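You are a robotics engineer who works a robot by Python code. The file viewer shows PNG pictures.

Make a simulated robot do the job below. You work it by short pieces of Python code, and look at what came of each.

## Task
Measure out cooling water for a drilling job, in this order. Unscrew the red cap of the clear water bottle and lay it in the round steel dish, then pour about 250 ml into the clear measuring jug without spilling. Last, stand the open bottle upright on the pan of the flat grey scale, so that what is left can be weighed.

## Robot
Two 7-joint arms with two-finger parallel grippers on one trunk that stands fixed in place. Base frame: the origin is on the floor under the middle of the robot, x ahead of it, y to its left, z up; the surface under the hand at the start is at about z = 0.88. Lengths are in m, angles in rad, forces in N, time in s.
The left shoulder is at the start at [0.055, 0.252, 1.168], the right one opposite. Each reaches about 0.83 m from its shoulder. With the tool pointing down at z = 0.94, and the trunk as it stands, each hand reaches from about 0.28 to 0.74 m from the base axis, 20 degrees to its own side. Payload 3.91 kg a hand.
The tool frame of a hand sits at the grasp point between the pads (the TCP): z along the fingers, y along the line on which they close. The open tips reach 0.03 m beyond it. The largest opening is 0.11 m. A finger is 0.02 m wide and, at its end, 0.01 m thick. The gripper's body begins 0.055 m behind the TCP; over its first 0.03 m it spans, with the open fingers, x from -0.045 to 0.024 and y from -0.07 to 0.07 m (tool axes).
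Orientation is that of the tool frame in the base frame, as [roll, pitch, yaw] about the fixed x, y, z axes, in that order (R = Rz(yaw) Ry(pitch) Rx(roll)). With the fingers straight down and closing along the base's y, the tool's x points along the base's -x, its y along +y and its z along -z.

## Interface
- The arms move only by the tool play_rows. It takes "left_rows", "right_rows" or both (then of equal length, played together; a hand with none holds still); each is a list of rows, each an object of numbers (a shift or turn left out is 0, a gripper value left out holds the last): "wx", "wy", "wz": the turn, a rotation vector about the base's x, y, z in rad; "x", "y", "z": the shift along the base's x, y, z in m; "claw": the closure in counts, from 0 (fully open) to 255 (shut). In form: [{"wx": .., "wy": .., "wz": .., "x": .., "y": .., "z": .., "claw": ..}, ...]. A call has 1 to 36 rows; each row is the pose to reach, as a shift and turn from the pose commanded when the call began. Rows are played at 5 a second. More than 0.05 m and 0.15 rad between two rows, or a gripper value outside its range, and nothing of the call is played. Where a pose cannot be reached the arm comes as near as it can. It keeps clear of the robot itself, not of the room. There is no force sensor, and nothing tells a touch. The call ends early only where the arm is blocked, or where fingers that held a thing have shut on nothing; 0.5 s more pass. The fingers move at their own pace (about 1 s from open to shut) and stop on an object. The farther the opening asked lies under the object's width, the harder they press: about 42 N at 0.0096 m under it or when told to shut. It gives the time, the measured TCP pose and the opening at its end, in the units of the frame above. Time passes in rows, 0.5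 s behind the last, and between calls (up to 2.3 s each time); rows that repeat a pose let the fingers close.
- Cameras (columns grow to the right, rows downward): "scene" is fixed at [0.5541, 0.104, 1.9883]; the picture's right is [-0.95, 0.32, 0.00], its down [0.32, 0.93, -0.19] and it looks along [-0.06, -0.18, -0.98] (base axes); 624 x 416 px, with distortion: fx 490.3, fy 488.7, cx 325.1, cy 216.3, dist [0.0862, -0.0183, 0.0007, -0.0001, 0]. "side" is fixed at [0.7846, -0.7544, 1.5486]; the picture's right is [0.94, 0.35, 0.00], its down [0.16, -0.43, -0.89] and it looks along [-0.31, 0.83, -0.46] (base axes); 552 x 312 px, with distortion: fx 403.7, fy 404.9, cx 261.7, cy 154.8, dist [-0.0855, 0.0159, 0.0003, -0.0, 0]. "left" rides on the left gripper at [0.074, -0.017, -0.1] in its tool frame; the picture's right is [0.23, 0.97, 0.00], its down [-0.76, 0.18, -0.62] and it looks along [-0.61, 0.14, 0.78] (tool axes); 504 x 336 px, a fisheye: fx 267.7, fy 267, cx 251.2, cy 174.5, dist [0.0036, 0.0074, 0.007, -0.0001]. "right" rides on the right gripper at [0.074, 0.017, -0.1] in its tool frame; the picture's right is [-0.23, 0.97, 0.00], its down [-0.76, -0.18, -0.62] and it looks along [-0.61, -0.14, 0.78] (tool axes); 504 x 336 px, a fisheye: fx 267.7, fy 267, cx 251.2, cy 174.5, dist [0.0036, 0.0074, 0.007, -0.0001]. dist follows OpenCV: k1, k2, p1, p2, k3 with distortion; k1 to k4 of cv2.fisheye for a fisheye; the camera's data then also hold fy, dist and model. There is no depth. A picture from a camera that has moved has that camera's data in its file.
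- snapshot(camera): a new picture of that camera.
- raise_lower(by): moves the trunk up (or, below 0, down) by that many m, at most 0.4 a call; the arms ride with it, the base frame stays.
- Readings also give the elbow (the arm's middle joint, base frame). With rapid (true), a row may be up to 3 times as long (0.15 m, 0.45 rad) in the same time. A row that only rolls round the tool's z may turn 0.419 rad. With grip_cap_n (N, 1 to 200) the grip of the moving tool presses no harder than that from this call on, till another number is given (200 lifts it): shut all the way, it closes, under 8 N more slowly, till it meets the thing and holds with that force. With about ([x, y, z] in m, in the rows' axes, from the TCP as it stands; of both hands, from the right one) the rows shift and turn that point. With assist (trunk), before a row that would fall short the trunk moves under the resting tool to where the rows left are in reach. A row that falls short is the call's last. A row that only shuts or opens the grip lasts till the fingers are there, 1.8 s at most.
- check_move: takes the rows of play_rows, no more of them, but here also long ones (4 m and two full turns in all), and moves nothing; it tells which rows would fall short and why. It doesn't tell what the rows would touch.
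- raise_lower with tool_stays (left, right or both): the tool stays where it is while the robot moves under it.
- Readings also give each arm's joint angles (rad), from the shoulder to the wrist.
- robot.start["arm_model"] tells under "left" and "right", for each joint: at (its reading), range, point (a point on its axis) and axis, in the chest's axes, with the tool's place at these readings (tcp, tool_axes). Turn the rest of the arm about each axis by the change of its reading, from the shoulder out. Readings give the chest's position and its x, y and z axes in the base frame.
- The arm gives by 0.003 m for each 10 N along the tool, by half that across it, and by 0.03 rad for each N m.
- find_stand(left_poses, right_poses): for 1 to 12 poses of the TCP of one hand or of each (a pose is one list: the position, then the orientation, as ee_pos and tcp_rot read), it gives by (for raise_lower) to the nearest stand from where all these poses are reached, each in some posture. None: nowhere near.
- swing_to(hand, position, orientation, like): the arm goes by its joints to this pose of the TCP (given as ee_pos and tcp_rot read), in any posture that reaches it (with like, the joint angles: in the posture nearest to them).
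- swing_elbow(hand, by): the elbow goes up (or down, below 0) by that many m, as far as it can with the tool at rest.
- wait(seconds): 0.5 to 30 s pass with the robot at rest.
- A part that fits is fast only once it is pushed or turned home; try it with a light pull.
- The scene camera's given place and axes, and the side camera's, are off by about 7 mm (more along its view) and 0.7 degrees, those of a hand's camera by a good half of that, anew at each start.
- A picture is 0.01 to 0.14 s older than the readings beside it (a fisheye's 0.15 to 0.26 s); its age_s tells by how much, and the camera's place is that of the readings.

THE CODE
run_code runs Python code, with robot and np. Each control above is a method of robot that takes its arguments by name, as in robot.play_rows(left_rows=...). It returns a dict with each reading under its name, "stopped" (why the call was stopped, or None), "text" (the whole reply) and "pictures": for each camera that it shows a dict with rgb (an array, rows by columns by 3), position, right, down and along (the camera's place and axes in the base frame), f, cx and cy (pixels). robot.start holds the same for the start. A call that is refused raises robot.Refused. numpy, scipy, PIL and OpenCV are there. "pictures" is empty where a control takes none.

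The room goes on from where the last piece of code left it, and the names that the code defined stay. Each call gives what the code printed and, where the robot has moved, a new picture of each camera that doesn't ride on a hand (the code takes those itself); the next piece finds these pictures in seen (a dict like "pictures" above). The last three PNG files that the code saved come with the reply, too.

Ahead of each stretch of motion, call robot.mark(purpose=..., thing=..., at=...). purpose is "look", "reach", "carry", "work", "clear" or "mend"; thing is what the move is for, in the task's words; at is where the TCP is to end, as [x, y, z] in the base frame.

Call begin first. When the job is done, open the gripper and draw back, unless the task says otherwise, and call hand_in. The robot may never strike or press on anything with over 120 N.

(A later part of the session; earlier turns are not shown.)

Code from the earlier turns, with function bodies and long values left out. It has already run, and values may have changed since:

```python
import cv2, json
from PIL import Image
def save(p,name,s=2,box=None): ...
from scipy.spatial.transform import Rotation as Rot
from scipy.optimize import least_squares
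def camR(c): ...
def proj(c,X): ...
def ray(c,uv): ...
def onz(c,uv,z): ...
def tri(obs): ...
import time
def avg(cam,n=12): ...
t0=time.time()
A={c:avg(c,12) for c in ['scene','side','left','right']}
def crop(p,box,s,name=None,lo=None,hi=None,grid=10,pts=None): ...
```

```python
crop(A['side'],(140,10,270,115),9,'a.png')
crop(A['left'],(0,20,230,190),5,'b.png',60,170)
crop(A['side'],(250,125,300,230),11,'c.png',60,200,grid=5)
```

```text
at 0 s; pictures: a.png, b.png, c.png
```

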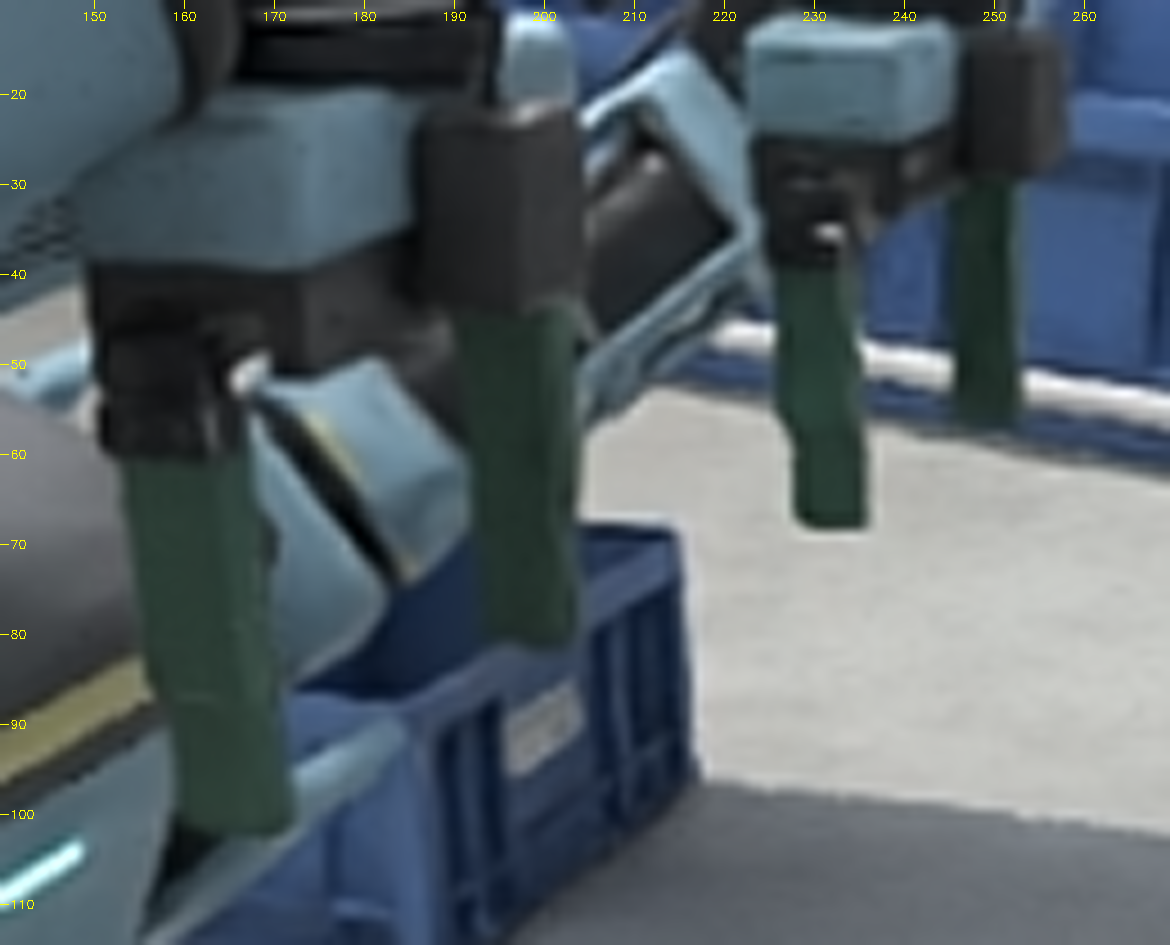

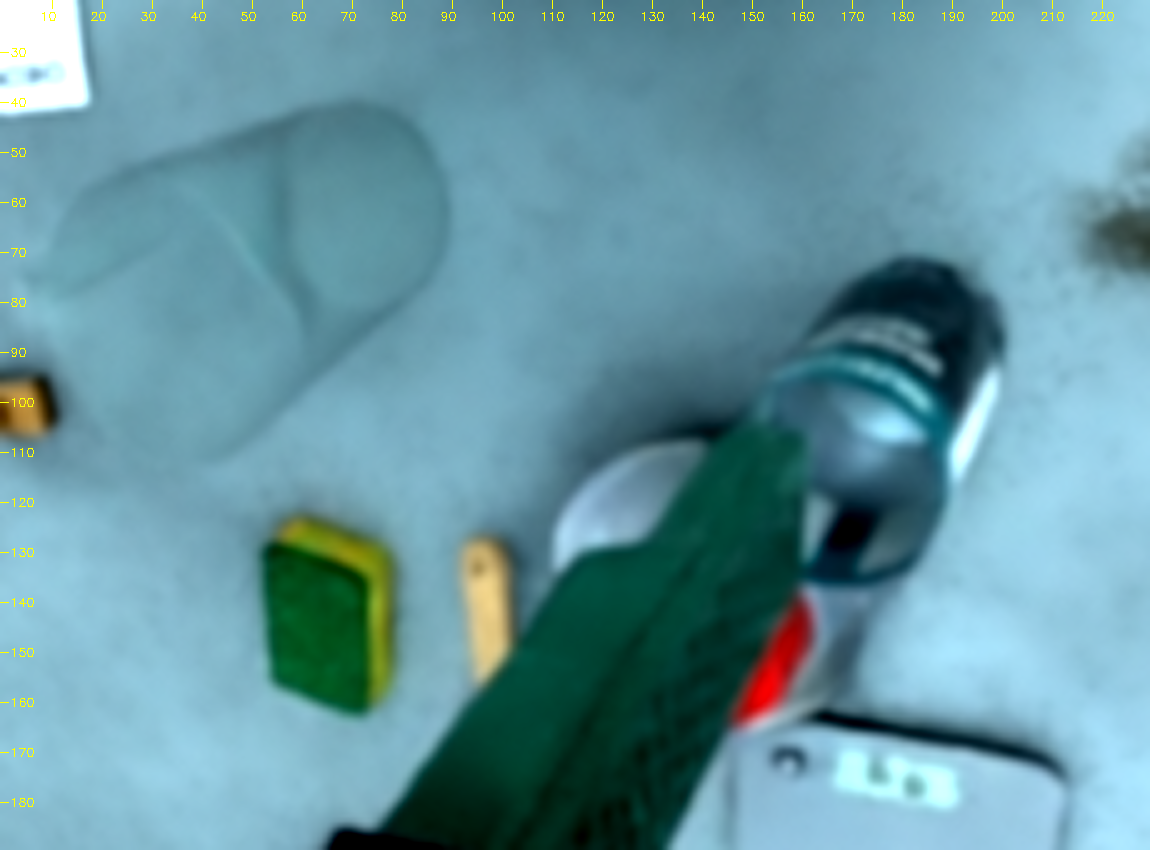

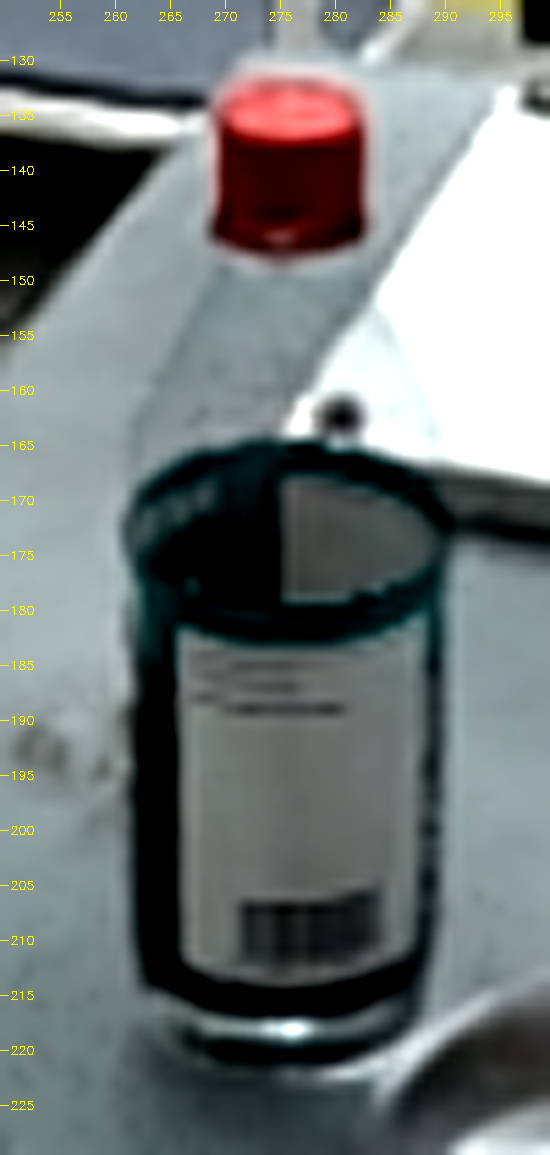

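```python
def cv_(x0,y0,s): return lambda X,Y:(x0+X/s-.5,y0+Y/s-.5)
sd=cv_(240,115,6); r1_=cv_(270,0,5); sc=cv_(140,170,4); lf=cv_(0,0,3); r2_=cv_(40,20,4); sc2=cv_(160,0,5); sd2=cv_(140,10,9); lf2=cv_(0,20,5)
OBS={
'hole':{'side':sd(376,888),'right':r1_(121,655),'scene':sc(504,286),'left':lf2(478,567)},
'btn':{'side':sd(697,735),'scene':sc(421,612),'left':lf2(788,762),'right':r1_(434,753)},
'green':{'side':sd(596,255),'right':r1_(1036,524),'left':lf(908,520)},
'bolt1':{'side':sd(246,288),'right':r1_(989,143),'left':lf(945,262)},
'bolt2':{'side':sd(663,349),'right':r1_(939,574),'left':lf(846,526)},
'captop':{'side':sd(218,120),'right':r1_(811,523),'scene':sc(862,545)},
'disp':{'side':sd(714,661),'scene':sc(451,714),'left':lf2(897,780)},
'c1a':{'right':r2_(506,187),'scene':sc2(792,613),'left':lf(53,123)},
'c1b':{'right':r2_(451,61),'left':lf(42,28)},
'c1c':{'right':r2_(261,152),'scene':sc2(836,327)},
'c1d':{'right':r2_(314,267),'scene':sc2(692,384)},
'c2a':{'right':r2_(280,316),'scene':sc2(625,328)},
'c2b':{'right':r2_(236,201),'scene':sc2(776,290)},
'c2c':{'right':r2_(83,259),'scene':sc2(710,58)},
'c2d':{'right':r2_(129,364),'scene':sc2(560,96)},
'pen':{'right':r2_(191,608),'scene':sc2(156,89)},
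'blue':{'side':sd(381,95),'left':lf(1138,404)},
'blue2':{'side':sd(488,156),'left':lf(1018,472),'right':r1_(1163,402)},
'sp1':{'side':sd(388,1071),'scene':sc(428,178),'right':r2_(896,496),'left':lf2(368,572)},
'sp2':{'scene':sc(260,205),'right':r2_(897,626),'left':lf2(368,716)},
'sp3':{'scene':sc(247,95),'right':r2_(795,627),'left':lf2(271,682)},
}
def toolR(rpy): return Rot.from_euler('xyz',rpy).as_matrix()
S=robot.start
def tip(h,sg,off=0.06,x=0): return np.array(S[h+'_ee_pos'])+toolR(S[h+'_tcp_rot'])@np.array([x,sg*off,0.03])
for h in('right','left'):
  for sg in(-1,1):
    print(h,sg,proj(A['side'],tip(h,sg)),proj(A['scene'],tip(h,sg)),proj(A[h],[tip(h,sg,.055,.01),tip(h,sg,.055,-.01),tip(h,sg,.065,.01)]).round(1).tolist())
print(sd2(237,828),sd2(530,643),sd2(832,525),sd2(987,426),sc2(1128,800))
for k,o in OBS.items():
    X,e=tri([(A[c],uv) for c,uv in o.items()]); print(k,X.round(4),[x.tolist() for x in e])
```

```text
right -1 [[168.4504471  103.95097315]] [[351.72417106  80.82671757]] [[156.7, 139.2], [169.4, 165.4], [142.7, 142.9]]
right 1 [[201.59213234  83.59462912]] [[379.16198199 154.06469734]] [[344.9, 100.5], [346.4, 131.5], [361.8, 97.9]]
left -1 [[236.23788007  70.94173551]] [[453.2672078  304.93174481]] [[157.6, 103.0], [156.1, 133.9], [140.6, 100.4]]
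left 1 [[253.6948502   59.56220955]] [[486.72404783 389.27316058]] [[346.2, 141.9], [333.4, 168.0], [360.2, 145.6]]
(165.83333333333334, 101.5) (198.38888888888889, 80.94444444444444) (231.94444444444446, 67.83333333333334) (249.16666666666669, 56.833333333333336) (385.1, 159.5)
hole [ 0.6316 -0.089   0.9246] [[-0.0, 0.6], [4.3, -1.9], [-2.4, -3.3], [-0.4, -0.2]]
btn [0.7278 0.0614 0.9071] [[-0.2, 0.8], [-2.7, -3.7], [0.2, 0.3], [3.8, -1.8]]
green [0.6208 0.3793 0.9524] [[0.1, 0.8], [1.6, -0.8], [-1.3, 0.6]]
bolt1 [0.44   0.349  0.9155] [[0.7, 0.3], [1.4, -0.7], [-1.4, -0.6]]
bolt2 [0.6632 0.3486 0.919 ] [[-0.4, 1.4], [1.9, -0.8], [-1.3, 1.3]]
captop [0.5038 0.1057 1.1301] [[1.3, 0.8], [4.2, -2.7], [-1.9, -3.3]]
disp [0.7257 0.1208 0.906 ] [[-0.3, -0.5], [-1.1, -2.4], [2.1, 0.1]]
c1a [ 0.432  -0.3246  0.8908] [[3.9, -1.7], [-2.3, -2.3], [-1.0, -1.1]]
c1b [ 0.3605 -0.3467  0.8705] [[0.4, 0.7], [-0.1, -0.8]]
c1c [ 0.3651 -0.4377  0.924 ] [[2.9, -0.1], [0.3, -2.8]]
c1d [ 0.4367 -0.4385  0.9162] [[3.6, -0.5], [0.1, -3.6]]
c2a [ 0.4573 -0.4763  0.9125] [[3.2, -0.3], [0.2, -3.3]]
c2b [ 0.3848 -0.4661  0.9213] [[3.0, -0.0], [0.5, -3.0]]
c2c [ 0.3767 -0.585   0.9231] [[2.1, 0.4], [0.9, -2.3]]
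c2d [ 0.4493 -0.5945  0.917 ] [[2.6, 0.2], [0.8, -2.9]]
pen [ 0.6299 -0.6626  0.913 ] [[2.9, -0.1], [0.5, -3.8]]
blue [0.4735 0.4874 0.979 ] [[0.2, -0.2], [-0.1, -0.5]]
blue2 [0.5491 0.43   0.9754] [[-0.0, 0.7], [-1.0, 0.8], [1.3, -0.8]]
sp1 [ 0.6555 -0.1625  0.9127] [[-0.7, 0.3], [-2.8, -2.8], [3.7, -2.6], [-0.5, 0.5]]
sp2 [ 0.7472 -0.1797  0.9137] [[-2.9, -3.8], [3.8, -3.1], [-0.5, 0.6]]
sp3 [ 0.7355 -0.2422  0.9142] [[-2.5, -3.9], [3.8, -2.4], [-0.4, 0.1]]
at 0 s; pictures: none, as the robot has not moved
```

```python
cams=['scene','side','left','right']
def adj(c,d):
    c=dict(c); R=Rot.from_rotvec(d[3:]).as_matrix(); M=camR(c)
    c['position']=c['position']+d[:3]@M
    M2=R@M
    c['right'],c['down'],c['along']=M2; return c
names=list(OBS)
X0=np.array([tri([(A[c],uv) for c,uv in OBS[k].items()])[0] for k in names])
def tp(h,v): return np.array(S[h+'_ee_pos'])+toolR(S[h+'_tcp_rot'])@np.array(v)
def res(p,show=False):
    D=p[:24].reshape(4,6); C={c:adj(A[c],D[i]) for i,c in enumerate(cams)}
    L,h,w,zt=p[24:28]; X=p[28:].reshape(-1,3); r=[]
    for i,c in enumerate(cams):
        k=1 if i<2 else .55
        r+=list(D[i,:3]/(np.array([.004,.004,.007])*k))+list(D[i,3:]/(np.radians(.45)*k))
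    for k,x in zip(names,X):
        sg=1.0 if k.startswith('sp') else .5
        for c,uv in OBS[k].items():
            e=proj(C[c],x)[0]-uv; r+=list(e/sg)
        if k[0]=='c' and k[1] in '12': r.append((x[2]-zt)/.0007)
        if show: print(k,x.round(4),[(proj(C[c],x)[0]-uv).round(1).tolist() for c,uv in OBS[k].items()])
    F=[('side','right',[0,-h-.007,L],sd2(237,830)),('side','right',[0,h+.002,L],sd2(530,645)),('side','left',[0,-h-.007,L],sd2(832,527)),('side','left',[0,h+.002,L],sd2(987,428)),
       ('right','right',[w,-h,L],(151,144.5)),('right','right',[-w,-h,L],(161.5,169.5)),('right','right',[w,h,L],(349.1,102.5)),('right','right',[-w,h,L],(350.9,133.1)),
       ('left','left',[w,-h,L],(160.1,105.9)),('left','left',[-w,-h,L],(160.1,137.5)),('left','left',[w,h,L],(351.2,147.2)),('left','left',[-w,h,L],(339.5,169.5))]
    for c,hh,v,uv in F:
        e=proj(C[c],tp(hh,v))[0]-uv; r+=list(e/(0.7 if c=='side' else 1.5))
        if show: print(c,hh,e.round(1))
    r+=[(L-.029)/.002,(h-.0555)/.001,(w-.01)/.001,(zt-.88)/.02]
    return np.array(r)
p0=np.r_[np.zeros(24),.03,.055,.01,.88,X0.ravel()]
sol=least_squares(res,p0,x_scale=.01,loss='soft_l1'); res(sol.x,True)
DD={c:sol.x[:24].reshape(4,6)[i] for i,c in enumerate(cams)}
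for c in cams: print(c,DD[c][:3].round(4),np.degrees(DD[c][3:]).round(2))
print(sol.x[24:28]); cov=np.linalg.inv(sol.jac.T@sol.jac); print(np.sqrt(np.diag(cov))[24:28],np.sqrt(np.diag(cov))[28+15:28+18])
C={c:adj(A[c],DD[c]) for c in cams}
LM=dict(zip(names,sol.x[28:].reshape(-1,3)))
```

```text
hole [ 0.6362 -0.0976  0.919 ] [[0.1, 0.1], [0.2, 0.1], [0.1, -0.1], [-0.1, -0.1]]
btn [0.7344 0.0534 0.8993] [[-0.0, -0.0], [-0.1, -0.0], [-0.0, -0.1], [0.1, 0.0]]
green [0.6292 0.3843 0.9386] [[-0.0, -0.1], [-0.0, 0.1], [0.0, -0.1]]
bolt1 [0.4442 0.3533 0.9026] [[0.1, -0.1], [-0.1, -0.1], [0.0, 0.0]]
bolt2 [0.6717 0.352  0.9049] [[-0.4, 0.4], [0.1, 0.0], [0.0, 0.4]]
captop [0.5091 0.0993 1.1258] [[-0.1, 0.3], [0.1, 0.2], [0.2, -0.0]]
disp [0.7348 0.1093 0.8971] [[0.3, -0.1], [0.1, -0.1], [-0.0, -0.2]]
c1a [ 0.4343 -0.3345  0.8845] [[-0.2, -0.0], [-0.2, 0.3], [0.0, -0.2]]
c1b [ 0.3589 -0.3389  0.8844] [[0.0, -0.0], [-0.1, 0.0]]
c1c [ 0.3656 -0.466   0.8844] [[-0.2, 0.0], [0.0, 0.2]]
c1d [ 0.4409 -0.4625  0.8844] [[0.3, -0.2], [-0.1, -0.3]]
c2a [ 0.4619 -0.5     0.8844] [[0.0, 0.1], [0.1, -0.0]]
c2b [ 0.3864 -0.4944  0.8844] [[0.0, 0.1], [0.1, -0.0]]
c2c [ 0.3771 -0.6212  0.8844] [[-0.1, 0.1], [0.1, 0.1]]
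c2d [ 0.4534 -0.6267  0.8844] [[-0.0, 0.0], [0.0, 0.0]]
pen [ 0.6389 -0.6907  0.89  ] [[0.0, -0.0], [0.0, -0.0]]
blue [0.4816 0.4977 0.9621] [[0.2, -0.2], [-0.0, -0.1]]
blue2 [0.5565 0.4375 0.961 ] [[-0.4, 0.1], [0.2, 0.3], [-0.3, -0.0]]
sp1 [ 0.6599 -0.1717  0.9072] [[-0.2, -0.1], [-0.4, 0.4], [-0.3, -0.7], [-0.1, 0.5]]
sp2 [ 0.7515 -0.1885  0.9098] [[-0.2, -0.2], [0.2, -1.1], [-0.1, 0.6]]
sp3 [ 0.74   -0.2516  0.9101] [[-0.1, -0.3], [0.2, -0.4], [0.0, 0.3]]
side right [-0.4  0.1]
side right [-0.  -0.2]
side left [0.4 0.2]
side left [ 0.6 -0.5]
right right [-1.1 -0.7]
right right [ 1.2 -0.3]
right right [0.2 0.3]
right right [-0.4  0.3]
left left [0.7 1.1]
left left [-0.7 -1.5]
left left [-0.2 -1.1]
left left [-0.7  0.7]
scene [ 0.     -0.003   0.0037] [-0.44  0.61 -0.57]
side [-0.0001  0.0023 -0.0091] [ 0.34 -0.3  -0.99]
left [-0.0024 -0.0004 -0.0033] [ 0.06  0.14 -0.06]
right [ 0.001  -0.001   0.0045] [-0.13 -0.01  0.02]
[0.02770684 0.05614726 0.00946978 0.88440303]
[0.00175547 0.00068897 0.00040638 0.00478525] [0.00142056 0.00147434 0.00269646]
at 0 s; pictures: none, as the robot has not moved
```

```python
def circ(x,y,z,r,n=360):
    t=np.linspace(0,2*np.pi,n,endpoint=False); return np.c_[x+r*np.cos(t),y+r*np.sin(t),np.full(n,z)]
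def cdist(c,par,uvs):
    q=proj(c,circ(*par,n=1440)); 
    return [cv2.pointPolygonTest(q.astype(np.float32).reshape(-1,1,2),(float(u),float(v)),True) for u,v in uvs]
def fitc(obs,p0,fixz=None):
    def f(p):
        r=sum([cdist(c,p,uv) for c,uv in obs],[])
        if fixz is not None: r.append((p[2]-fixz)*1e4)
        return r
    s=least_squares(f,p0,diff_step=1e-4,x_scale=.01); return s.x.round(4),np.round(s.fun,1)
js=cv_(180,190,8); jr=cv_(175,30,8); jc=cv_(275,125,9)
rim=[(C['side'],[js(*p) for p in[(567,340),(540,400),(470,450),(380,482),(290,488),(160,445),(110,400),(545,285)]]),
 (C['right'],[jr(*p) for p in[(265,440),(275,540),(345,655),(440,712),(540,726),(650,706),(760,635),(300,320),(380,228),(540,188),(680,205)]]),
 (C['scene'],[jc(*p) for p in[(420,203),(530,222),(620,290),(670,380),(678,470),(260,260),(190,345),(160,450)]])]
print('rim',fitc(rim,[.49,-.16,1.03,.056]))
base=[(C['right'],[jr(*p) for p in[(560,113),(470,138),(670,140),(725,200),(750,290),(700,405),(570,466),(440,415),(372,290)]]),
 (C['scene'],[jc(*p) for p in[(440,790),(350,775),(290,720),(540,755),(430,415),(550,455)]]),
 (C['left'],[lf2(*p) for p in[(350,100),(410,120),(445,180),(445,240),(420,285)]]),
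 (C['side'],[js(*p) for p in[(360,880),(460,850),(525,790)]])]
print('base',fitc(base,[.49,-.16,.885,.045]))
bs=cv_(250,125,11)
lab=[(C['side'],[bs(*p) for p in[(123,530),(290,440),(455,525),(290,605),(180,465),(400,462)]]),
 (C['right'],[r1_(*p) for p in[(743,385),(715,460),(635,498),(565,462),(543,390),(580,320),(650,287),(720,320)]]),
 (C['scene'],[sc(*p) for p in[(852,469),(932,548),(852,629),(773,550)]])]
print('label top',fitc(lab,[.509,.1,1.02,.038]))
cap=[(C['side'],[bs(*p) for p in[(215,112),(366,112)]]),
 (C['right'],[r1_(*p) for p in[(858,515),(805,576),(765,530),(840,560),(840,478)]]),
 (C['scene'],[sc(*p) for p in[(822,545),(902,545),(862,504),(862,586)]])]
print('cap',fitc(cap,[.509,.1,1.125,.018]))
dish=[(C['side'],[sd(*p) for p in[(256,705),(614,715),(435,586),(435,823)]]),
 (C['scene'],[sc(*p) for p in[(438,490),(722,485),(580,346),(580,631),(680,385),(480,588)]])]
print('dish',fitc(dish,[.63,.02,.92,.075]))
print('dish floor', onz(C['scene'],sc(587,487),.886))
print('scale corners',[onz(C['scene'],sc(*p),.897).round(4) for p in[(447,548),(540,858),(55,688),(150,1005)]])
for z in np.arange(.88,1.135,.01): print(round(z,3),proj(C['side'],[[.509,.099,z],[.509+.038*.31,.099-.038*.95,z]]).round(1).tolist())
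```

```text
rim (array([ 0.4792, -0.1713,  1.0221,  0.0591]), array([-0.6, -0.4,  0.2,  0.1,  0.1,  0.4, -0.6,  0.7,  0.8,  0.1, -0.9,
       -1. , -0.3,  0.3,  0.8,  0.4, -0.6,  0.5, -0.9,  0.1, -0.3, -0. ,
        0. ,  0.3,  0.4,  0.5,  0.1]))
base (array([ 0.4801, -0.1726,  0.8798,  0.0491]), array([ 0.4,  0.7, -0.3, -0. , -0.1,  0. , -0.5,  0.6, -0.1, -0.4, -0.3,
        0.9, -0.4, -0.4, -0.6,  0.5, -0.2, -0. ,  0.3,  0.3, -0.6, -0. ,
        0.2]))
label top (array([0.5087, 0.0987, 1.0191, 0.0394]), array([ 0.5, -0.2, -0.3,  0.6,  0.4, -0.3, -0.5, -0.7,  0. ,  0.1, -1.3,
       -0.6, -0.4,  0. ,  1. ,  0.6,  0.7,  0.5]))
cap (array([0.5094, 0.0992, 1.1264, 0.017 ]), array([ 0. , -0.1,  0. ,  0.4,  0.1, -0.3,  0.3, -0.1, -0.1, -0.2, -0.2]))
dish (array([0.6304, 0.0197, 0.9187, 0.0754]), array([ 0.4,  1.2, -0.4, -0.5, -0.7, -0.1,  0. , -0.3,  0. ,  0.1]))
dish floor [0.63005336 0.01905134 0.886     ]
scale corners [array([0.7113, 0.0257, 0.897 ]), array([0.7123, 0.1942, 0.897 ]), array([0.9288, 0.0256, 0.897 ]), array([0.9222, 0.1942, 0.897 ])]
0.88 [[275.3, 215.7], [275.3, 224.2]]
0.89 [[275.4, 212.7], [275.4, 221.2]]
0.9 [[275.4, 209.7], [275.4, 218.1]]
0.91 [[275.4, 206.7], [275.4, 215.1]]
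0.92 [[275.4, 203.7], [275.4, 212.0]]
0.93 [[275.4, 200.6], [275.4, 208.9]]
0.94 [[275.4, 197.5], [275.4, 205.7]]
0.95 [[275.4, 194.4], [275.4, 202.6]]
0.96 [[275.5, 191.3], [275.5, 199.4]]
0.97 [[275.5, 188.1], [275.5, 196.1]]
0.98 [[275.5, 184.9], [275.5, 192.9]]
0.99 [[275.5, 181.7], [275.5, 189.6]]
1.0 [[275.5, 178.4], [275.5, 186.2]]
1.01 [[275.5, 175.1], [275.5, 182.9]]
1.02 [[275.5, 171.8], [275.5, 179.5]]
1.03 [[275.6, 168.5], [275.6, 176.1]]
1.04 [[275.6, 165.1], [275.6, 172.6]]
1.05 [[275.6, 161.7], [275.6, 169.1]]
1.06 [[275.6, 158.2], [275.6, 165.6]]
1.07 [[275.6, 154.8], [275.6, 162.0]]
1.08 [[275.6, 151.3], [275.6, 158.5]]
1.09 [[275.6, 147.7], [275.6, 154.8]]
1.1 [[275.6, 144.2], [275.7, 151.2]]
1.11 [[275.7, 140.6], [275.7, 147.5]]
1.12 [[275.7, 136.9], [275.7, 143.8]]
1.13 [[275.7, 133.3], [275.7, 140.0]]
at 0 s; pictures: none, as the robot has not moved
```

```python
AM=S['arm_model']
chP=np.array(S['chest position']); chR=np.array(S['chest axes']).T
def fk(h,q,chP_=None,chR_=None,allp=False):
    m=AM[h]; R=np.eye(3); t=np.zeros(3); pts=[]
    cp=chP if chP_ is None else chP_; cr=chR if chR_ is None else chR_
    for i in range(7):
        a=np.array(m['axis'][i]); a=a/np.linalg.norm(a); p=np.array(m['point'][i])
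        pts.append(cp+cr@(R@p+t))
        Ri=Rot.from_rotvec(a*(q[i]-m['at'][i])).as_matrix()
        t=R@(p-Ri@p)+t; R=R@Ri
    P_=cp+cr@(R@np.array(m['tcp'])+t); R_=cr@R@np.array(m['tool_axes']).T
    return (P_,R_,np.array(pts)) if allp else (P_,R_)
for h in('left','right'):
    p,R,pts=fk(h,S[h+'_joint angles'],allp=True); print(p,R.round(3),pts.round(3))
def ik(h,p,R,q0,w=0.003,**kw):
    lo,hi=np.array(AM[h]['range']).T
    q0=np.clip(q0,lo+1e-3,hi-1e-3)
    def f(q):
        P_,R_=fk(h,q,**kw); return np.r_[P_-p,.3*Rot.from_matrix(R_@R.T).as_rotvec(),w*(q-q0)]
    s=least_squares(f,q0,bounds=(lo,hi)); return s.x,np.linalg.norm(s.fun[:6])
crop(A['right'],(345,35,450,125),10,'a.png',50,170)
crop(A['left'],(135,60,215,170),9,'b.png',50,170)
crop(A['side'],(250,128,300,190),16,'c.png',110,170,grid=5)
```

```text
[0.37427755 0.21355176 1.29656279] [[-1.     0.001  0.001]
 [ 0.001  1.    -0.001]
 [-0.001 -0.001 -1.   ]] [[0.054 0.182 1.169]
 [0.054 0.252 1.169]
 [0.11  0.32  1.215]
 [0.255 0.457 1.34 ]
 [0.306 0.39  1.398]
 [0.374 0.214 1.487]
 [0.374 0.214 1.432]]
[ 0.40693012 -0.14167951  1.33799692] [[-1.     0.001 -0.001]
 [ 0.001  1.    -0.001]
 [ 0.001 -0.001 -1.   ]] [[ 0.054 -0.182  1.169]
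 [ 0.054 -0.252  1.169]
 [ 0.119 -0.299  1.229]
 [ 0.279 -0.38   1.381]
 [ 0.332 -0.315  1.439]
 [ 0.407 -0.141  1.528]
 [ 0.407 -0.142  1.473]]
at 0 s; pictures: a.png, b.png, c.png
```

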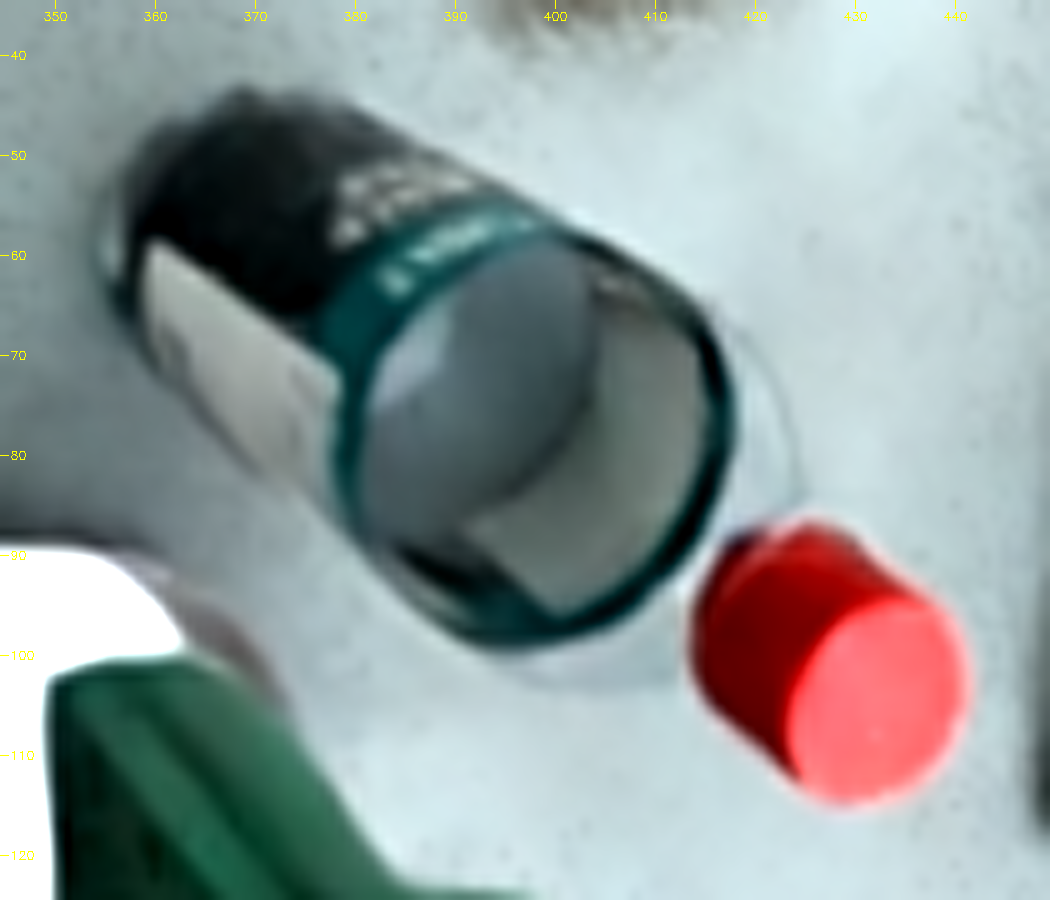

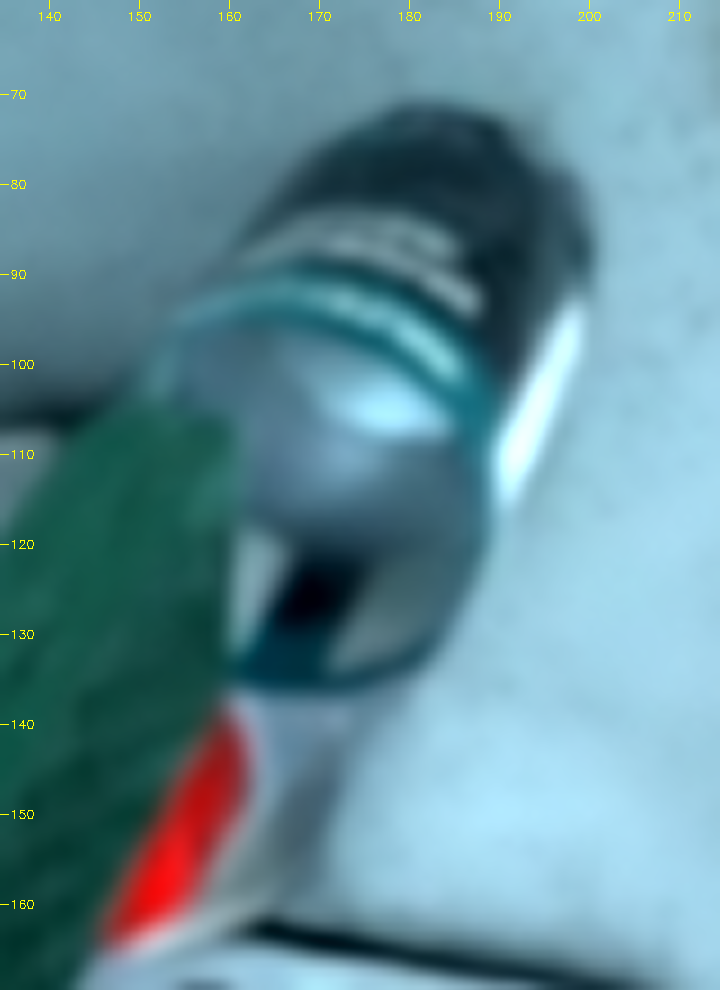

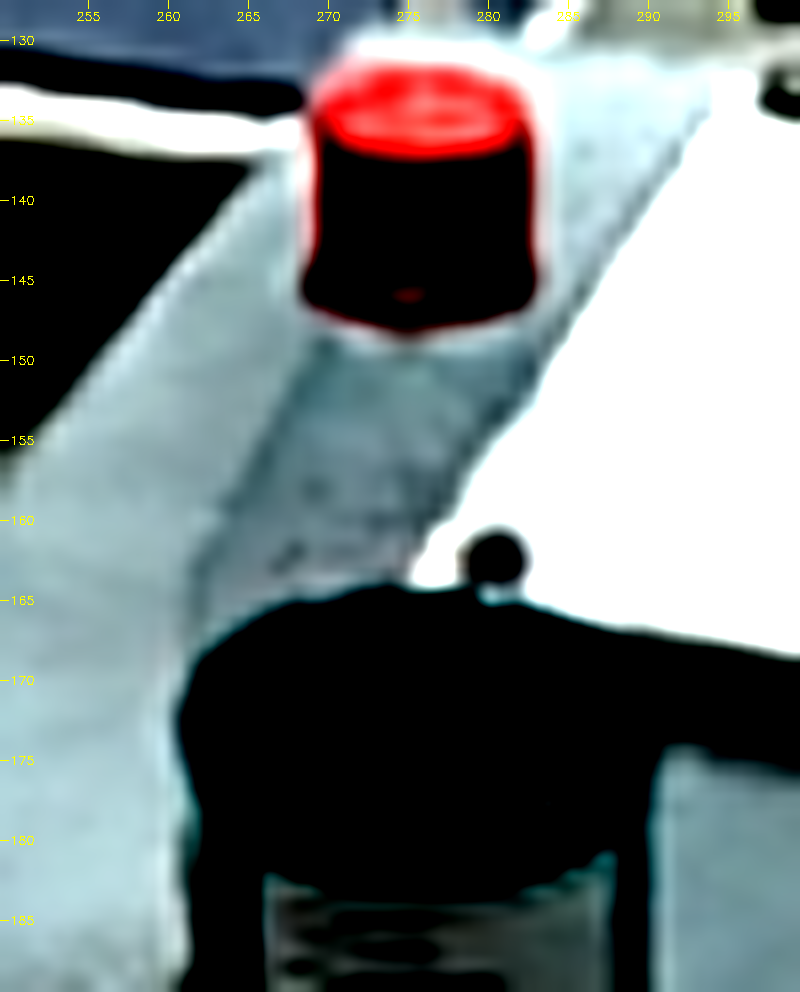

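```python
BX,BY=.5091,.0991
wr=cv_(345,35,10); wl=cv_(135,60,9)
for z in np.arange(.94,1.0,.005):
    print(round(z,3),np.round(cdist(C['right'],[BX,BY,z,.037],[wr(*p) for p in[(597,350),(570,435),(470,520),(588,290)]]),1),np.round(cdist(C['left'],[BX,BY,z,.037],[wl(*p) for p in[(255,520),(330,552),(420,545)]]),1))
def sideR(yaw,pitch=0,camup=True):
    z=np.array([np.cos(yaw)*np.cos(pitch),np.sin(yaw)*np.cos(pitch),-np.sin(pitch)])
    y=np.array([np.sin(yaw),-np.cos(yaw),0])*(1 if camup else -1)
    return np.c_[np.cross(y,z),y,z]
rad=np.radians
rng=np.random.default_rng(0)
def iks(h,p,R,n=8,**kw):
    lo,hi=np.array(AM[h]['range']).T; out=[]
    for i in range(n):
        q,e=ik(h,p,R,rng.uniform(lo,hi) if i else np.array(S[h+'_joint angles']),**kw)
        if e<.002: out.append(q)
    return out
for up in(True,False):
  for yaw in(-15,-35):
    print(up,yaw)
    for q in iks('left',np.array([BX,BY,.975]),sideR(rad(yaw),rad(10),up)): print('  ',q.round(2),fk('left',q,allp=True)[2][3].round(2))
```

```text
0.94 [-7.8 -8.2 -6.9 -6.4] [-7.6 -7.3 -5.5]
0.945 [-6.5 -6.9 -5.7 -5.3] [-6.3 -6.  -4.4]
0.95 [-5.3 -5.6 -4.5 -4.2] [-5.  -4.7 -3.4]
0.955 [-4.1 -4.2 -3.2 -3.1] [-3.6 -3.4 -2.3]
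0.96 [-2.8 -2.8 -2.  -2.1] [-2.3 -2.1 -1.3]
0.965 [-1.6 -1.4 -0.7 -1.1] [-0.9 -0.8 -0.2]
0.97 [-0.3 -0.   0.5 -0.1] [0.5 0.5 0.8]
0.975 [0.9 1.4 1.8 0.9] [2.  1.9 1.8]
0.98 [2.2 2.9 3.  1.8] [3.5 3.3 2.7]
0.985 [3.4 4.3 4.2 2.6] [5.  4.7 3.6]
0.99 [4.6 5.8 5.4 3.4] [6.5 6.1 4.4]
0.995 [5.7 7.4 6.5 4. ] [8.  7.5 5.1]
1.0 [6.8 8.9 7.5 4.5] [9.6 8.9 5.7]
True -15
   [ 1.41  0.73 -1.52  2.24 -0.36 -1.24 -1.63] [0.28 0.45 1.02]
   [-1.15  2.54  0.97  2.24  2.86  1.4   2.01] [0.34 0.42 1.15]
   [ 0.71  0.44 -0.73  2.24 -0.32 -1.   -2.35] [0.17 0.38 0.88]
True -35
   [ 1.57  0.9  -1.66  2.2  -0.39 -0.73 -1.51] [0.26 0.49 1.07]
   [ 1.58  0.9  -1.67  2.2  -0.39 -0.73 -1.5 ] [0.26 0.49 1.07]
   [-0.85  2.57  0.61  2.2  -0.58 -1.05 -0.76] [0.34 0.42 1.23]
False -15
   [ 0.33 -0.4  -0.15  2.24  0.07 -0.85 -0.48] [0.06 0.12 0.86]
   [ 1.99  0.6  -2.17  2.24 -0.28 -1.4   2.01] [0.34 0.42 1.15]
   [ 1.2   0.71 -1.3   2.24  2.77  1.18 -1.8 ] [0.25 0.45 0.98]
False -35
   [ 0.68  0.55 -0.58  2.2  -2.86  0.68 -2.77] [0.16 0.41 0.89]
   [-1.15  2.34  0.99  2.2   2.61  0.87 -1.11] [0.3  0.47 1.15]
   [ 1.81  0.86 -1.94  2.2  -0.47 -0.8   1.86] [0.29 0.49 1.12]
   [-0.86  2.57  0.61  2.2   2.56  1.05 -0.76] [0.34 0.42 1.23]
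   [ 0.45 -0.4   0.09  2.2  -2.56  1.19  2.3 ] [0.1  0.12 0.86]
at 0 s; pictures: none, as the robot has not moved
```

```python
ZT=.883
def mkvox(R=.0372,hs=.157,hn=.21,H=.24,rn=.012,h0=.003,d=.0008):
    hh=np.arange(h0+d/2,H,d); rr=np.interp(hh,[0,h0,h0+.008,hs,hn,H],[R-.006,R-.006,R,R,rn,rn])
    u=np.arange(-R+d/2,R,d); Hh,U=np.meshgrid(hh,u,indexing='ij')
    W=2*np.sqrt(np.maximum(rr[:,None]**2-U**2,0))*d*d*1e6
    return dict(H=Hh,U=U,W=W,top=H,rn=rn,d=d)
def vhold(v,th,head=0):
    z=v['H']*np.cos(th)-v['U']*np.sin(th); zl=v['top']*np.cos(th)-v['rn']*np.sin(th)+head
    return (v['W']*np.clip((zl-z)/v['d']+.5,0,1)).sum()
vx=mkvox(); print('cap',vx['W'].sum(),'V0',vx['W'][vx['H']<.969-ZT].sum())
print([(t,round(vhold(vx,rad(t)))) for t in range(70,98,2)])
JX,JY=.4797,-.172
for uv in [(195.5,235.5),(197,245),(199,255),(201,265.5)]:
    for z in np.arange(.93,1.03,.01):
        p=onz(C['side'],uv,z); rr=np.hypot(p[0]-JX,p[1]-JY)
        if abs(p[1]-JY)<.02: print(uv,round(z,3),p.round(3),round(rr,4))
q=np.array([1.57,.9,-1.66,2.2,-.39,-.73,-1.51])
for pit in(0,8):
  for yaw in(-45,):
    R=sideR(rad(yaw),rad(pit)); g=np.array([BX,BY,.972])
    print('pre',*ik('left',g-.09*R[:,2],R,q)); print('grasp',*ik('left',g,R,q))
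  for yaw in(-20,-30,-45):
    y=rad(yaw); d=np.array([np.sin(y),-np.cos(y),0]); ax=np.array([np.cos(y),np.sin(y),0])
    R=Rot.from_rotvec(ax*rad(95)).as_matrix()@sideR(y,rad(pit))
    qq,e=ik('left',np.array([JX,JY,1.07])-.17*d,R,q); print('pour',yaw,qq.round(2),round(e,4),fk('left',qq,allp=True)[2][3].round(2))
  qq,e=ik('left',np.array([.828,.11,.987]),sideR(rad(-15),rad(pit)),q); print('scale',qq.round(2),round(e,4),fk('left',qq,allp=True)[2][3].round(2))
def downR(a): return Rot.from_euler('z',a).as_matrix()@np.diag([-1.,1,-1])
qq=np.array(S['right_joint angles'])
for a in (0,90,45,0,-90,-180,-225,-250):
    qq,e=ik('right',np.array([BX,BY,1.134]),downR(rad(a)),qq); print(a,qq.round(2),round(e,4))
for z in(1.16,1.2,1.24):
    print(z,*ik('right',np.array([BX,BY,z]),downR(0),np.array(S['right_joint angles'])))
print('dish',*ik('right',np.array([.63,.02,.92]),downR(rad(70)),np.array(S['right_joint angles'])))
```

```text
cap 787.3997364211981 V0 356.5166682159211
[(70, 729), (72, 711), (74, 687), (76, 656), (78, 613), (80, 558), (82, 494), (84, 427), (86, 358), (88, 289), (90, 223), (92, 160), (94, 104), (96, 58)]
(195.5, 235.5) 0.98 [ 0.406 -0.156  0.98 ] 0.075
(195.5, 235.5) 0.99 [ 0.413 -0.167  0.99 ] 0.0668
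(195.5, 235.5) 1.0 [ 0.42  -0.177  1.   ] 0.0601
(195.5, 235.5) 1.01 [ 0.426 -0.188  1.01 ] 0.0556
(197, 245) 0.95 [ 0.405 -0.153  0.95 ] 0.0768
(197, 245) 0.96 [ 0.412 -0.163  0.96 ] 0.0686
(197, 245) 0.97 [ 0.418 -0.173  0.97 ] 0.0616
(197, 245) 0.98 [ 0.424 -0.183  0.98 ] 0.0564
(199, 255) 0.93 [ 0.413 -0.161  0.93 ] 0.0677
(199, 255) 0.94 [ 0.419 -0.171  0.94 ] 0.0608
(199, 255) 0.95 [ 0.425 -0.181  0.95 ] 0.0555
(199, 255) 0.96 [ 0.431 -0.19   0.96 ] 0.0521
(201, 265.5) 0.93 [ 0.433 -0.19   0.93 ] 0.0505
pre [ 1.41504265  1.19899674 -1.66822022  2.26628271 -1.2426645  -0.5039818
 -0.84624777] 0.00017766972936026547
grasp [ 1.34013604  0.92917361 -1.46000673  2.08018057 -0.91431964 -0.4211888
 -1.15828562] 0.00012087808286884928
pour -20 [ 2.13  0.32 -2.04  2.08 -0.16 -1.41 -2.78] 0.0001 [0.38 0.33 1.2 ]
pour -30 [ 2.15  0.36 -2.07  1.98 -0.27 -1.12 -2.7 ] 0.0001 [0.37 0.34 1.21]
pour -45 [ 2.14  0.36 -2.08  1.75 -0.55 -0.71 -2.46] 0.0001 [0.37 0.34 1.21]
scale [ 1.67  0.17 -1.53  0.67 -0.94 -0.35 -0.79] 0.0005 [0.37 0.28 1.07]
pre [ 1.42803969  1.23433064 -1.56264842  2.33948605 -0.7065996  -0.3837624
 -1.29201399] 8.476995028786972e-05
grasp [ 1.51356294  0.94695275 -1.59166736  2.1252969  -0.52624022 -0.43637199
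 -1.42147602] 3.545648094559476e-05
pour -20 [ 2.11  0.24 -2.02  2.04 -0.09 -1.58 -2.8 ] 0.0001 [0.38 0.31 1.2 ]
pour -30 [ 2.13  0.3  -2.04  1.97 -0.19 -1.3  -2.76] 0.0001 [0.38 0.32 1.2 ]
pour -45 [ 2.15  0.31 -2.08  1.79 -0.39 -0.89 -2.58] 0.0001 [0.38 0.33 1.21]
scale [ 1.7   0.2  -1.5   0.74 -0.37 -0.28 -1.35] 0.0002 [0.37 0.29 1.08]
0 [ 2.38 -0.17 -1.7   0.96 -1.14  1.64 -2.02] 0.0001
90 [ 2.1  -0.05 -1.26  1.44 -1.57  1.84 -3.  ] 0.0977
45 [ 2.15 -0.19 -1.28  0.96 -1.58  1.88 -2.75] 0.0
0 [ 2.15 -0.19 -1.28  0.96 -1.58  1.88 -1.96] 0.0
-90 [ 2.15 -0.19 -1.28  0.96 -1.58  1.88 -0.39] 0.0001
-180 [ 2.15 -0.19 -1.27  0.96 -1.59  1.88  1.18] 0.0001
-225 [ 2.15 -0.2  -1.27  0.96 -1.59  1.88  1.96] 0.0
-250 [ 2.14 -0.2  -1.26  0.96 -1.6   1.89  2.4 ] 0.0
1.16 [ 2.41875346 -0.19419763 -1.68132079  0.8991412  -1.11491732  1.68721109
 -2.0455764 ] 8.0322100734178e-05
1.2 [ 2.47492568 -0.23918339 -1.66055656  0.77009423 -1.08632186  1.76893079
 -2.10541046] 0.0001198961310647924
1.24 [ 2.5298631  -0.31729979 -1.64997576  0.57003114 -1.06894567  1.86720477
 -2.19912142] 0.0002345321924738208
dish [ 2.04902081  0.05021081 -1.88556027  1.22922704 -1.57056724  1.2343925
 -3.00197   ] 0.09352828491642469
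at 0 s; pictures: none, as the robot has not moved
```

```python
from scipy.spatial.transform import Slerp
CMD={h:(np.array(S[h+'_ee_pos']),toolR(S[h+'_tcp_rot'])) for h in('left','right')}
LAST=S
def mkrows(h,poses):
    p0,R0=CMD[h]; rows=[]
    for t in poses:
        p,R=t[0],t[1]; w=Rot.from_matrix(R@R0.T).as_rotvec(); d=np.array(p)-p0
        r=dict(x=float(d[0]),y=float(d[1]),z=float(d[2]),wx=float(w[0]),wy=float(w[1]),wz=float(w[2]))
        if len(t)>2 and t[2] is not None: r['claw']=t[2]
        rows.append(r)
    return rows
def steps(h,poses):
    ps=[CMD[h]]+list(poses)
    return (round(max(np.linalg.norm(a[0]-b[0]) for a,b in zip(ps,ps[1:])),4),round(max(Rot.from_matrix(a[1]@b[1].T).magnitude() for a,b in zip(ps,ps[1:])),4))
def kwrows(L,Rr):
    kw={}
    if L: kw['left_rows']=mkrows('left',L)
    if Rr: kw['right_rows']=mkrows('right',Rr)
    return kw
def check(L=None,R=None,**k):
    if L: print('L',len(L),steps('left',L))
    if R: print('R',len(R),steps('right',R))
    r=robot.check_move(**kwrows(L,R),**k); print(r['text']); return r
def meas(h,r=None):
    r=r or LAST; return np.array(r[h+'_ee_pos']),toolR(r[h+'_tcp_rot'])
def play(L=None,R=None,quiet=False,**k):
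    global LAST
    r=robot.play_rows(**kwrows(L,R),**k); LAST=r
    if not quiet or r['stopped']: print(r['text'])
    for h,ps in(('left',L),('right',R)):
        if ps:
            CMD[h]=(np.array(ps[-1][0]),ps[-1][1]) if not r['stopped'] else meas(h,r)
        p,Rm=meas(h,r)
        if not quiet: print(h,'err mm',((p-CMD[h][0])*1e3).round(1),'deg',np.degrees(Rot.from_matrix(Rm@CMD[h][1].T).as_rotvec()).round(2))
    return r
def trap(n,ramp):
    v=np.minimum(1,np.minimum(np.arange(1,n+1),np.arange(n,0,-1))/(ramp+1)); return np.cumsum(v)/v.sum()
def slerp(R0,R1,s): return Rot.from_rotvec(Rot.from_matrix(R1@R0.T).as_rotvec()*s).as_matrix()@R0
def bez(pts,s):
    pts=[np.array(p,float) for p in pts]
    while len(pts)>1: pts=[a*(1-s)+b*s for a,b in zip(pts,pts[1:])]
    return pts[0]
HP=np.array([[0,s*.06,z] for s in(-1,1) for z in(.03,0,-.03)]+[[x,y,z] for x in(-.045,.024) for y in(-.07,0,.07) for z in(-.055,-.1)]+[[.09,0,-.1],[0,0,-.19]])
def hpts(p,R): return p+HP@R.T
RG=sideR(rad(-42),rad(8)); G=np.array([BX,BY,.972]); PRE=G-.09*RG[:,2]
n=36
L1=[(bez([CMD['left'][0],[.37,.25,1.15],PRE-.05*RG[:,2]+[0,0,.01],PRE],s),slerp(CMD['left'][1],RG,min(1,s*1.05))) for s in trap(n,6)]
A0=-272
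R1=[(bez([CMD['right'][0],[.47,-.09,1.27],[BX,.03,1.21],[BX,BY,1.19]],s),downR(rad(A0)*u)) for s,u in zip(trap(n,10),trap(n,3))]
ql=np.array(S['left_joint angles']);qr=np.array(S['right_joint angles'])
for i,(l,r) in enumerate(zip(L1,R1)):
    ql,e=ik('left',*l,ql);qr,e2=ik('right',*r,qr)
    a=hpts(*l);b=hpts(*r); lowa=a[a[:,2]<1.15]
    if i%3==2: print(i,l[0].round(3),ql.round(2),round(e,3),qr.round(2),round(e2,3),'hh',np.linalg.norm(a[:,None]-b,axis=2).min().round(3),'bottle',np.hypot(lowa[:,0]-BX,lowa[:,1]-BY).min().round(3) if len(lowa) else None)
check(L1,R1)
```

```text
2 [0.376 0.217 1.284] [ 2.65  0.79 -1.46  1.79 -0.89  1.96 -1.9 ] 0.0 [ 2.75  0.48 -1.55  1.47 -0.89  1.98 -1.79] 0.0 hh 0.221 bottle None
5 [0.376 0.222 1.252] [ 2.6   0.9  -1.48  1.88 -0.87  1.83 -1.78] 0.0 [ 2.79  0.46 -1.65  1.46 -0.86  1.91 -1.4 ] 0.0 hh 0.239 bottle None
8 [0.377 0.225 1.209] [ 2.51  1.04 -1.51  1.98 -0.86  1.63 -1.65] 0.0 [ 2.81  0.41 -1.75  1.44 -0.83  1.83 -1.01] 0.0 hh 0.239 bottle None
11 [0.381 0.224 1.168] [ 2.42  1.17 -1.55  2.08 -0.88  1.41 -1.55] 0.0 [ 2.82  0.33 -1.85  1.4  -0.8   1.74 -0.61] 0.0 hh 0.237 bottle 0.223
14 [0.386 0.22  1.128] [ 2.32  1.28 -1.61  2.16 -0.9   1.17 -1.46] 0.0 [ 2.83  0.23 -1.95  1.34 -0.75  1.65 -0.22] 0.0 hh 0.231 bottle 0.105
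17 [0.393 0.212 1.092] [ 2.21  1.37 -1.67  2.24 -0.93  0.9  -1.37] 0.0 [ 2.83  0.12 -2.04  1.27 -0.69  1.58  0.17] 0.0 hh 0.196 bottle 0.097
20 [0.402 0.203 1.059] [ 2.11  1.42 -1.75  2.29 -0.97  0.61 -1.29] 0.0 [ 2.82  0.   -2.12  1.18 -0.61  1.53  0.57] 0.0 hh 0.174 bottle 0.091
23 [0.411 0.192 1.032] [ 2.02  1.42 -1.84  2.34 -1.03  0.29 -1.17] 0.0 [ 2.81 -0.12 -2.21  1.07 -0.52  1.51  0.96] 0.0 hh 0.17 bottle 0.089
26 [0.421 0.181 1.009] [ 2.19  1.34 -2.22  2.37 -1.02 -0.1  -1.08] 0.0 [ 2.79 -0.23 -2.29  0.97 -0.43  1.5   1.35] 0.0 hh 0.178 bottle 0.089
29 [0.432 0.169 0.993] [ 2.08  1.23 -2.25  2.39 -0.9  -0.46 -1.06] 0.0 [ 2.79 -0.31 -2.37  0.88 -0.33  1.5   1.75] 0.0 hh 0.195 bottle 0.089
32 [0.44  0.162 0.986] [ 2.01  1.16 -2.23  2.39 -0.86 -0.64 -1.03] 0.0 [ 2.79 -0.37 -2.44  0.83 -0.25  1.51  2.15] 0.0 hh 0.171 bottle 0.087
35 [0.443 0.159 0.985] [ 2.    1.14 -2.23  2.37 -0.85 -0.65 -1.03] 0.0 [ 2.79 -0.4  -2.48  0.81 -0.2   1.51  2.35] 0.0 hh 0.153 bottle 0.084
L 36 (np.float64(0.0146), 0.0908)
R 36 (np.float64(0.0129), 0.1439)
right hand would fall short: row 24, 25, 26, 27, 28, 29, 30, 31, 32, 33, 34, 35, 36 (row 24: joint 6, 7 at its end (1 is at the shoulder); short by 0.004 m and 1.972 rad; the last pose is in reach with the trunk moved by 0.05 m; with assist the robot looks for a place from which the rows are in reach)
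at 0 s; pictures: scene, side
```

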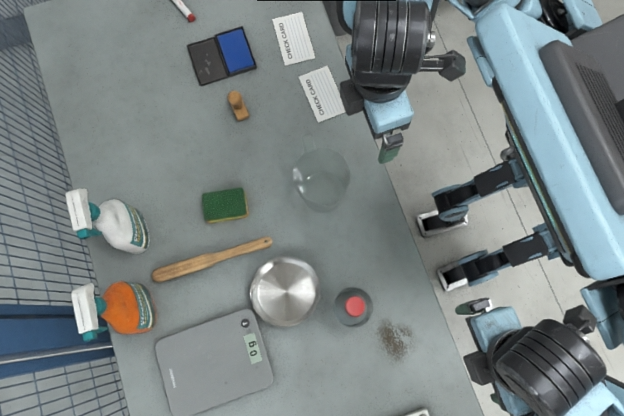

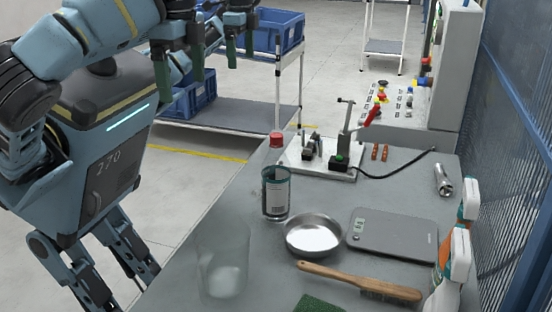

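```python
def mkrows(h,poses):
    p0,R0=CMD[h]; rows=[]; wp=np.zeros(3)
    for t in poses:
        p,R=t[0],t[1]; w=Rot.from_matrix(R@R0.T).as_rotvec(); d=np.array(p)-p0
        a=np.linalg.norm(w)
        if a>1e-6: w=min([w/a*(a+2*np.pi*k) for k in(-1,0,1)],key=lambda v:np.linalg.norm(v-wp))
        wp=w
        r=dict(x=float(d[0]),y=float(d[1]),z=float(d[2]),wx=float(w[0]),wy=float(w[1]),wz=float(w[2]))
        if len(t)>2 and t[2] is not None: r['claw']=t[2]
        rows.append(r)
    return rows
CMD['right']=(CMD['right'][0],downR(0))
check(L1,R1)
cp=np.array([BX,BY,1.134])
for a0,a1 in((-272,45),(-285,55),(-295,62)):
    T=[R1[i] for i in(5,11,17,23,29,35)]+[(cp,downR(rad(a0)))]+[(cp,downR(rad(a))) for a in np.linspace(a0,a1,9)[1:]]+[(cp+[0,0,.04],downR(rad(a1))),(np.array([.63,.02,1.12]),downR(rad(20))),(np.array([.63,.02,.92]),downR(rad(0)))]
    check(None,T)
def pourpose(th,lip,yaw,dl=.152,rn=.012):
    ax=np.array([np.cos(yaw),np.sin(yaw),0]); d=np.array([np.sin(yaw),-np.cos(yaw),0]); T=Rot.from_rotvec(ax*th).as_matrix()
    return (np.array(lip)-T@(np.array([0,0,dl])+rn*d),T@sideR(yaw,rad(8)))
for yw in(-42,-30):
    y=rad(yw); d=np.array([np.sin(y),-np.cos(y),0]); lip=np.array([JX,JY,1.06])-.018*d
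    T=[L1[i] for i in(5,11,17,23,29,35)]+[(G,RG),(G+[0,0,.04],RG)]+[pourpose(rad(t),lip+[0,0,dz]-dd*d,y) for t,dz,dd in((30,.1,.15),(60,.06,.05),(85,0,0),(92,0,0),(100,0,0),(105,0,0),(60,.06,.05),(30,.1,.15))]+[(np.array([.7,.1,1.03]),sideR(rad(-25),rad(8))),(np.array([.83,.11,1.0]),sideR(rad(-18),rad(8))),(np.array([.83,.11,.985]),sideR(rad(-18),rad(8)))]
    check(T)
```

```text
L 36 (np.float64(0.0146), 0.0908)
R 36 (np.float64(0.0129), 0.1439)
right hand would fall short: row 29, 32, 33, 34, 35, 36 (row 29: the arm would meet the robot's body; short by 0.006 m and 0.122 rad; the last pose is in reach with the trunk moved by 0.05 m; with assist the robot looks for a place from which the rows are in reach)
R 18 (np.float64(0.2), 0.8631)
right hand would fall short: row 6, 16, 17, 18 (row 6: the arm would meet the robot's body; short by 0.01 m and 0.384 rad; another posture of the arm reaches the last pose; with assist the robot looks for a place from which the rows are in reach)
R 18 (np.float64(0.2), 0.8631)
right hand would fall short: row 6, 16, 17, 18 (row 6: the arm would meet the robot's body; short by 0.01 m and 0.384 rad; another posture of the arm reaches the last pose; with assist the robot looks for a place from which the rows are in reach)
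R 18 (np.float64(0.2), 0.8631)
right hand would fall short: row 6, 7, 16, 17, 18 (row 6: the arm would meet the robot's body; short by 0.01 m and 0.384 rad; another posture of the arm reaches the last pose; with assist the robot looks for a place from which the rows are in reach)
L 19 (np.float64(0.1645), 0.7854)
every row is in reach
L 19 (np.float64(0.1338), 0.7854)
every row is in reach
at 0 s; pictures: scene, side
```

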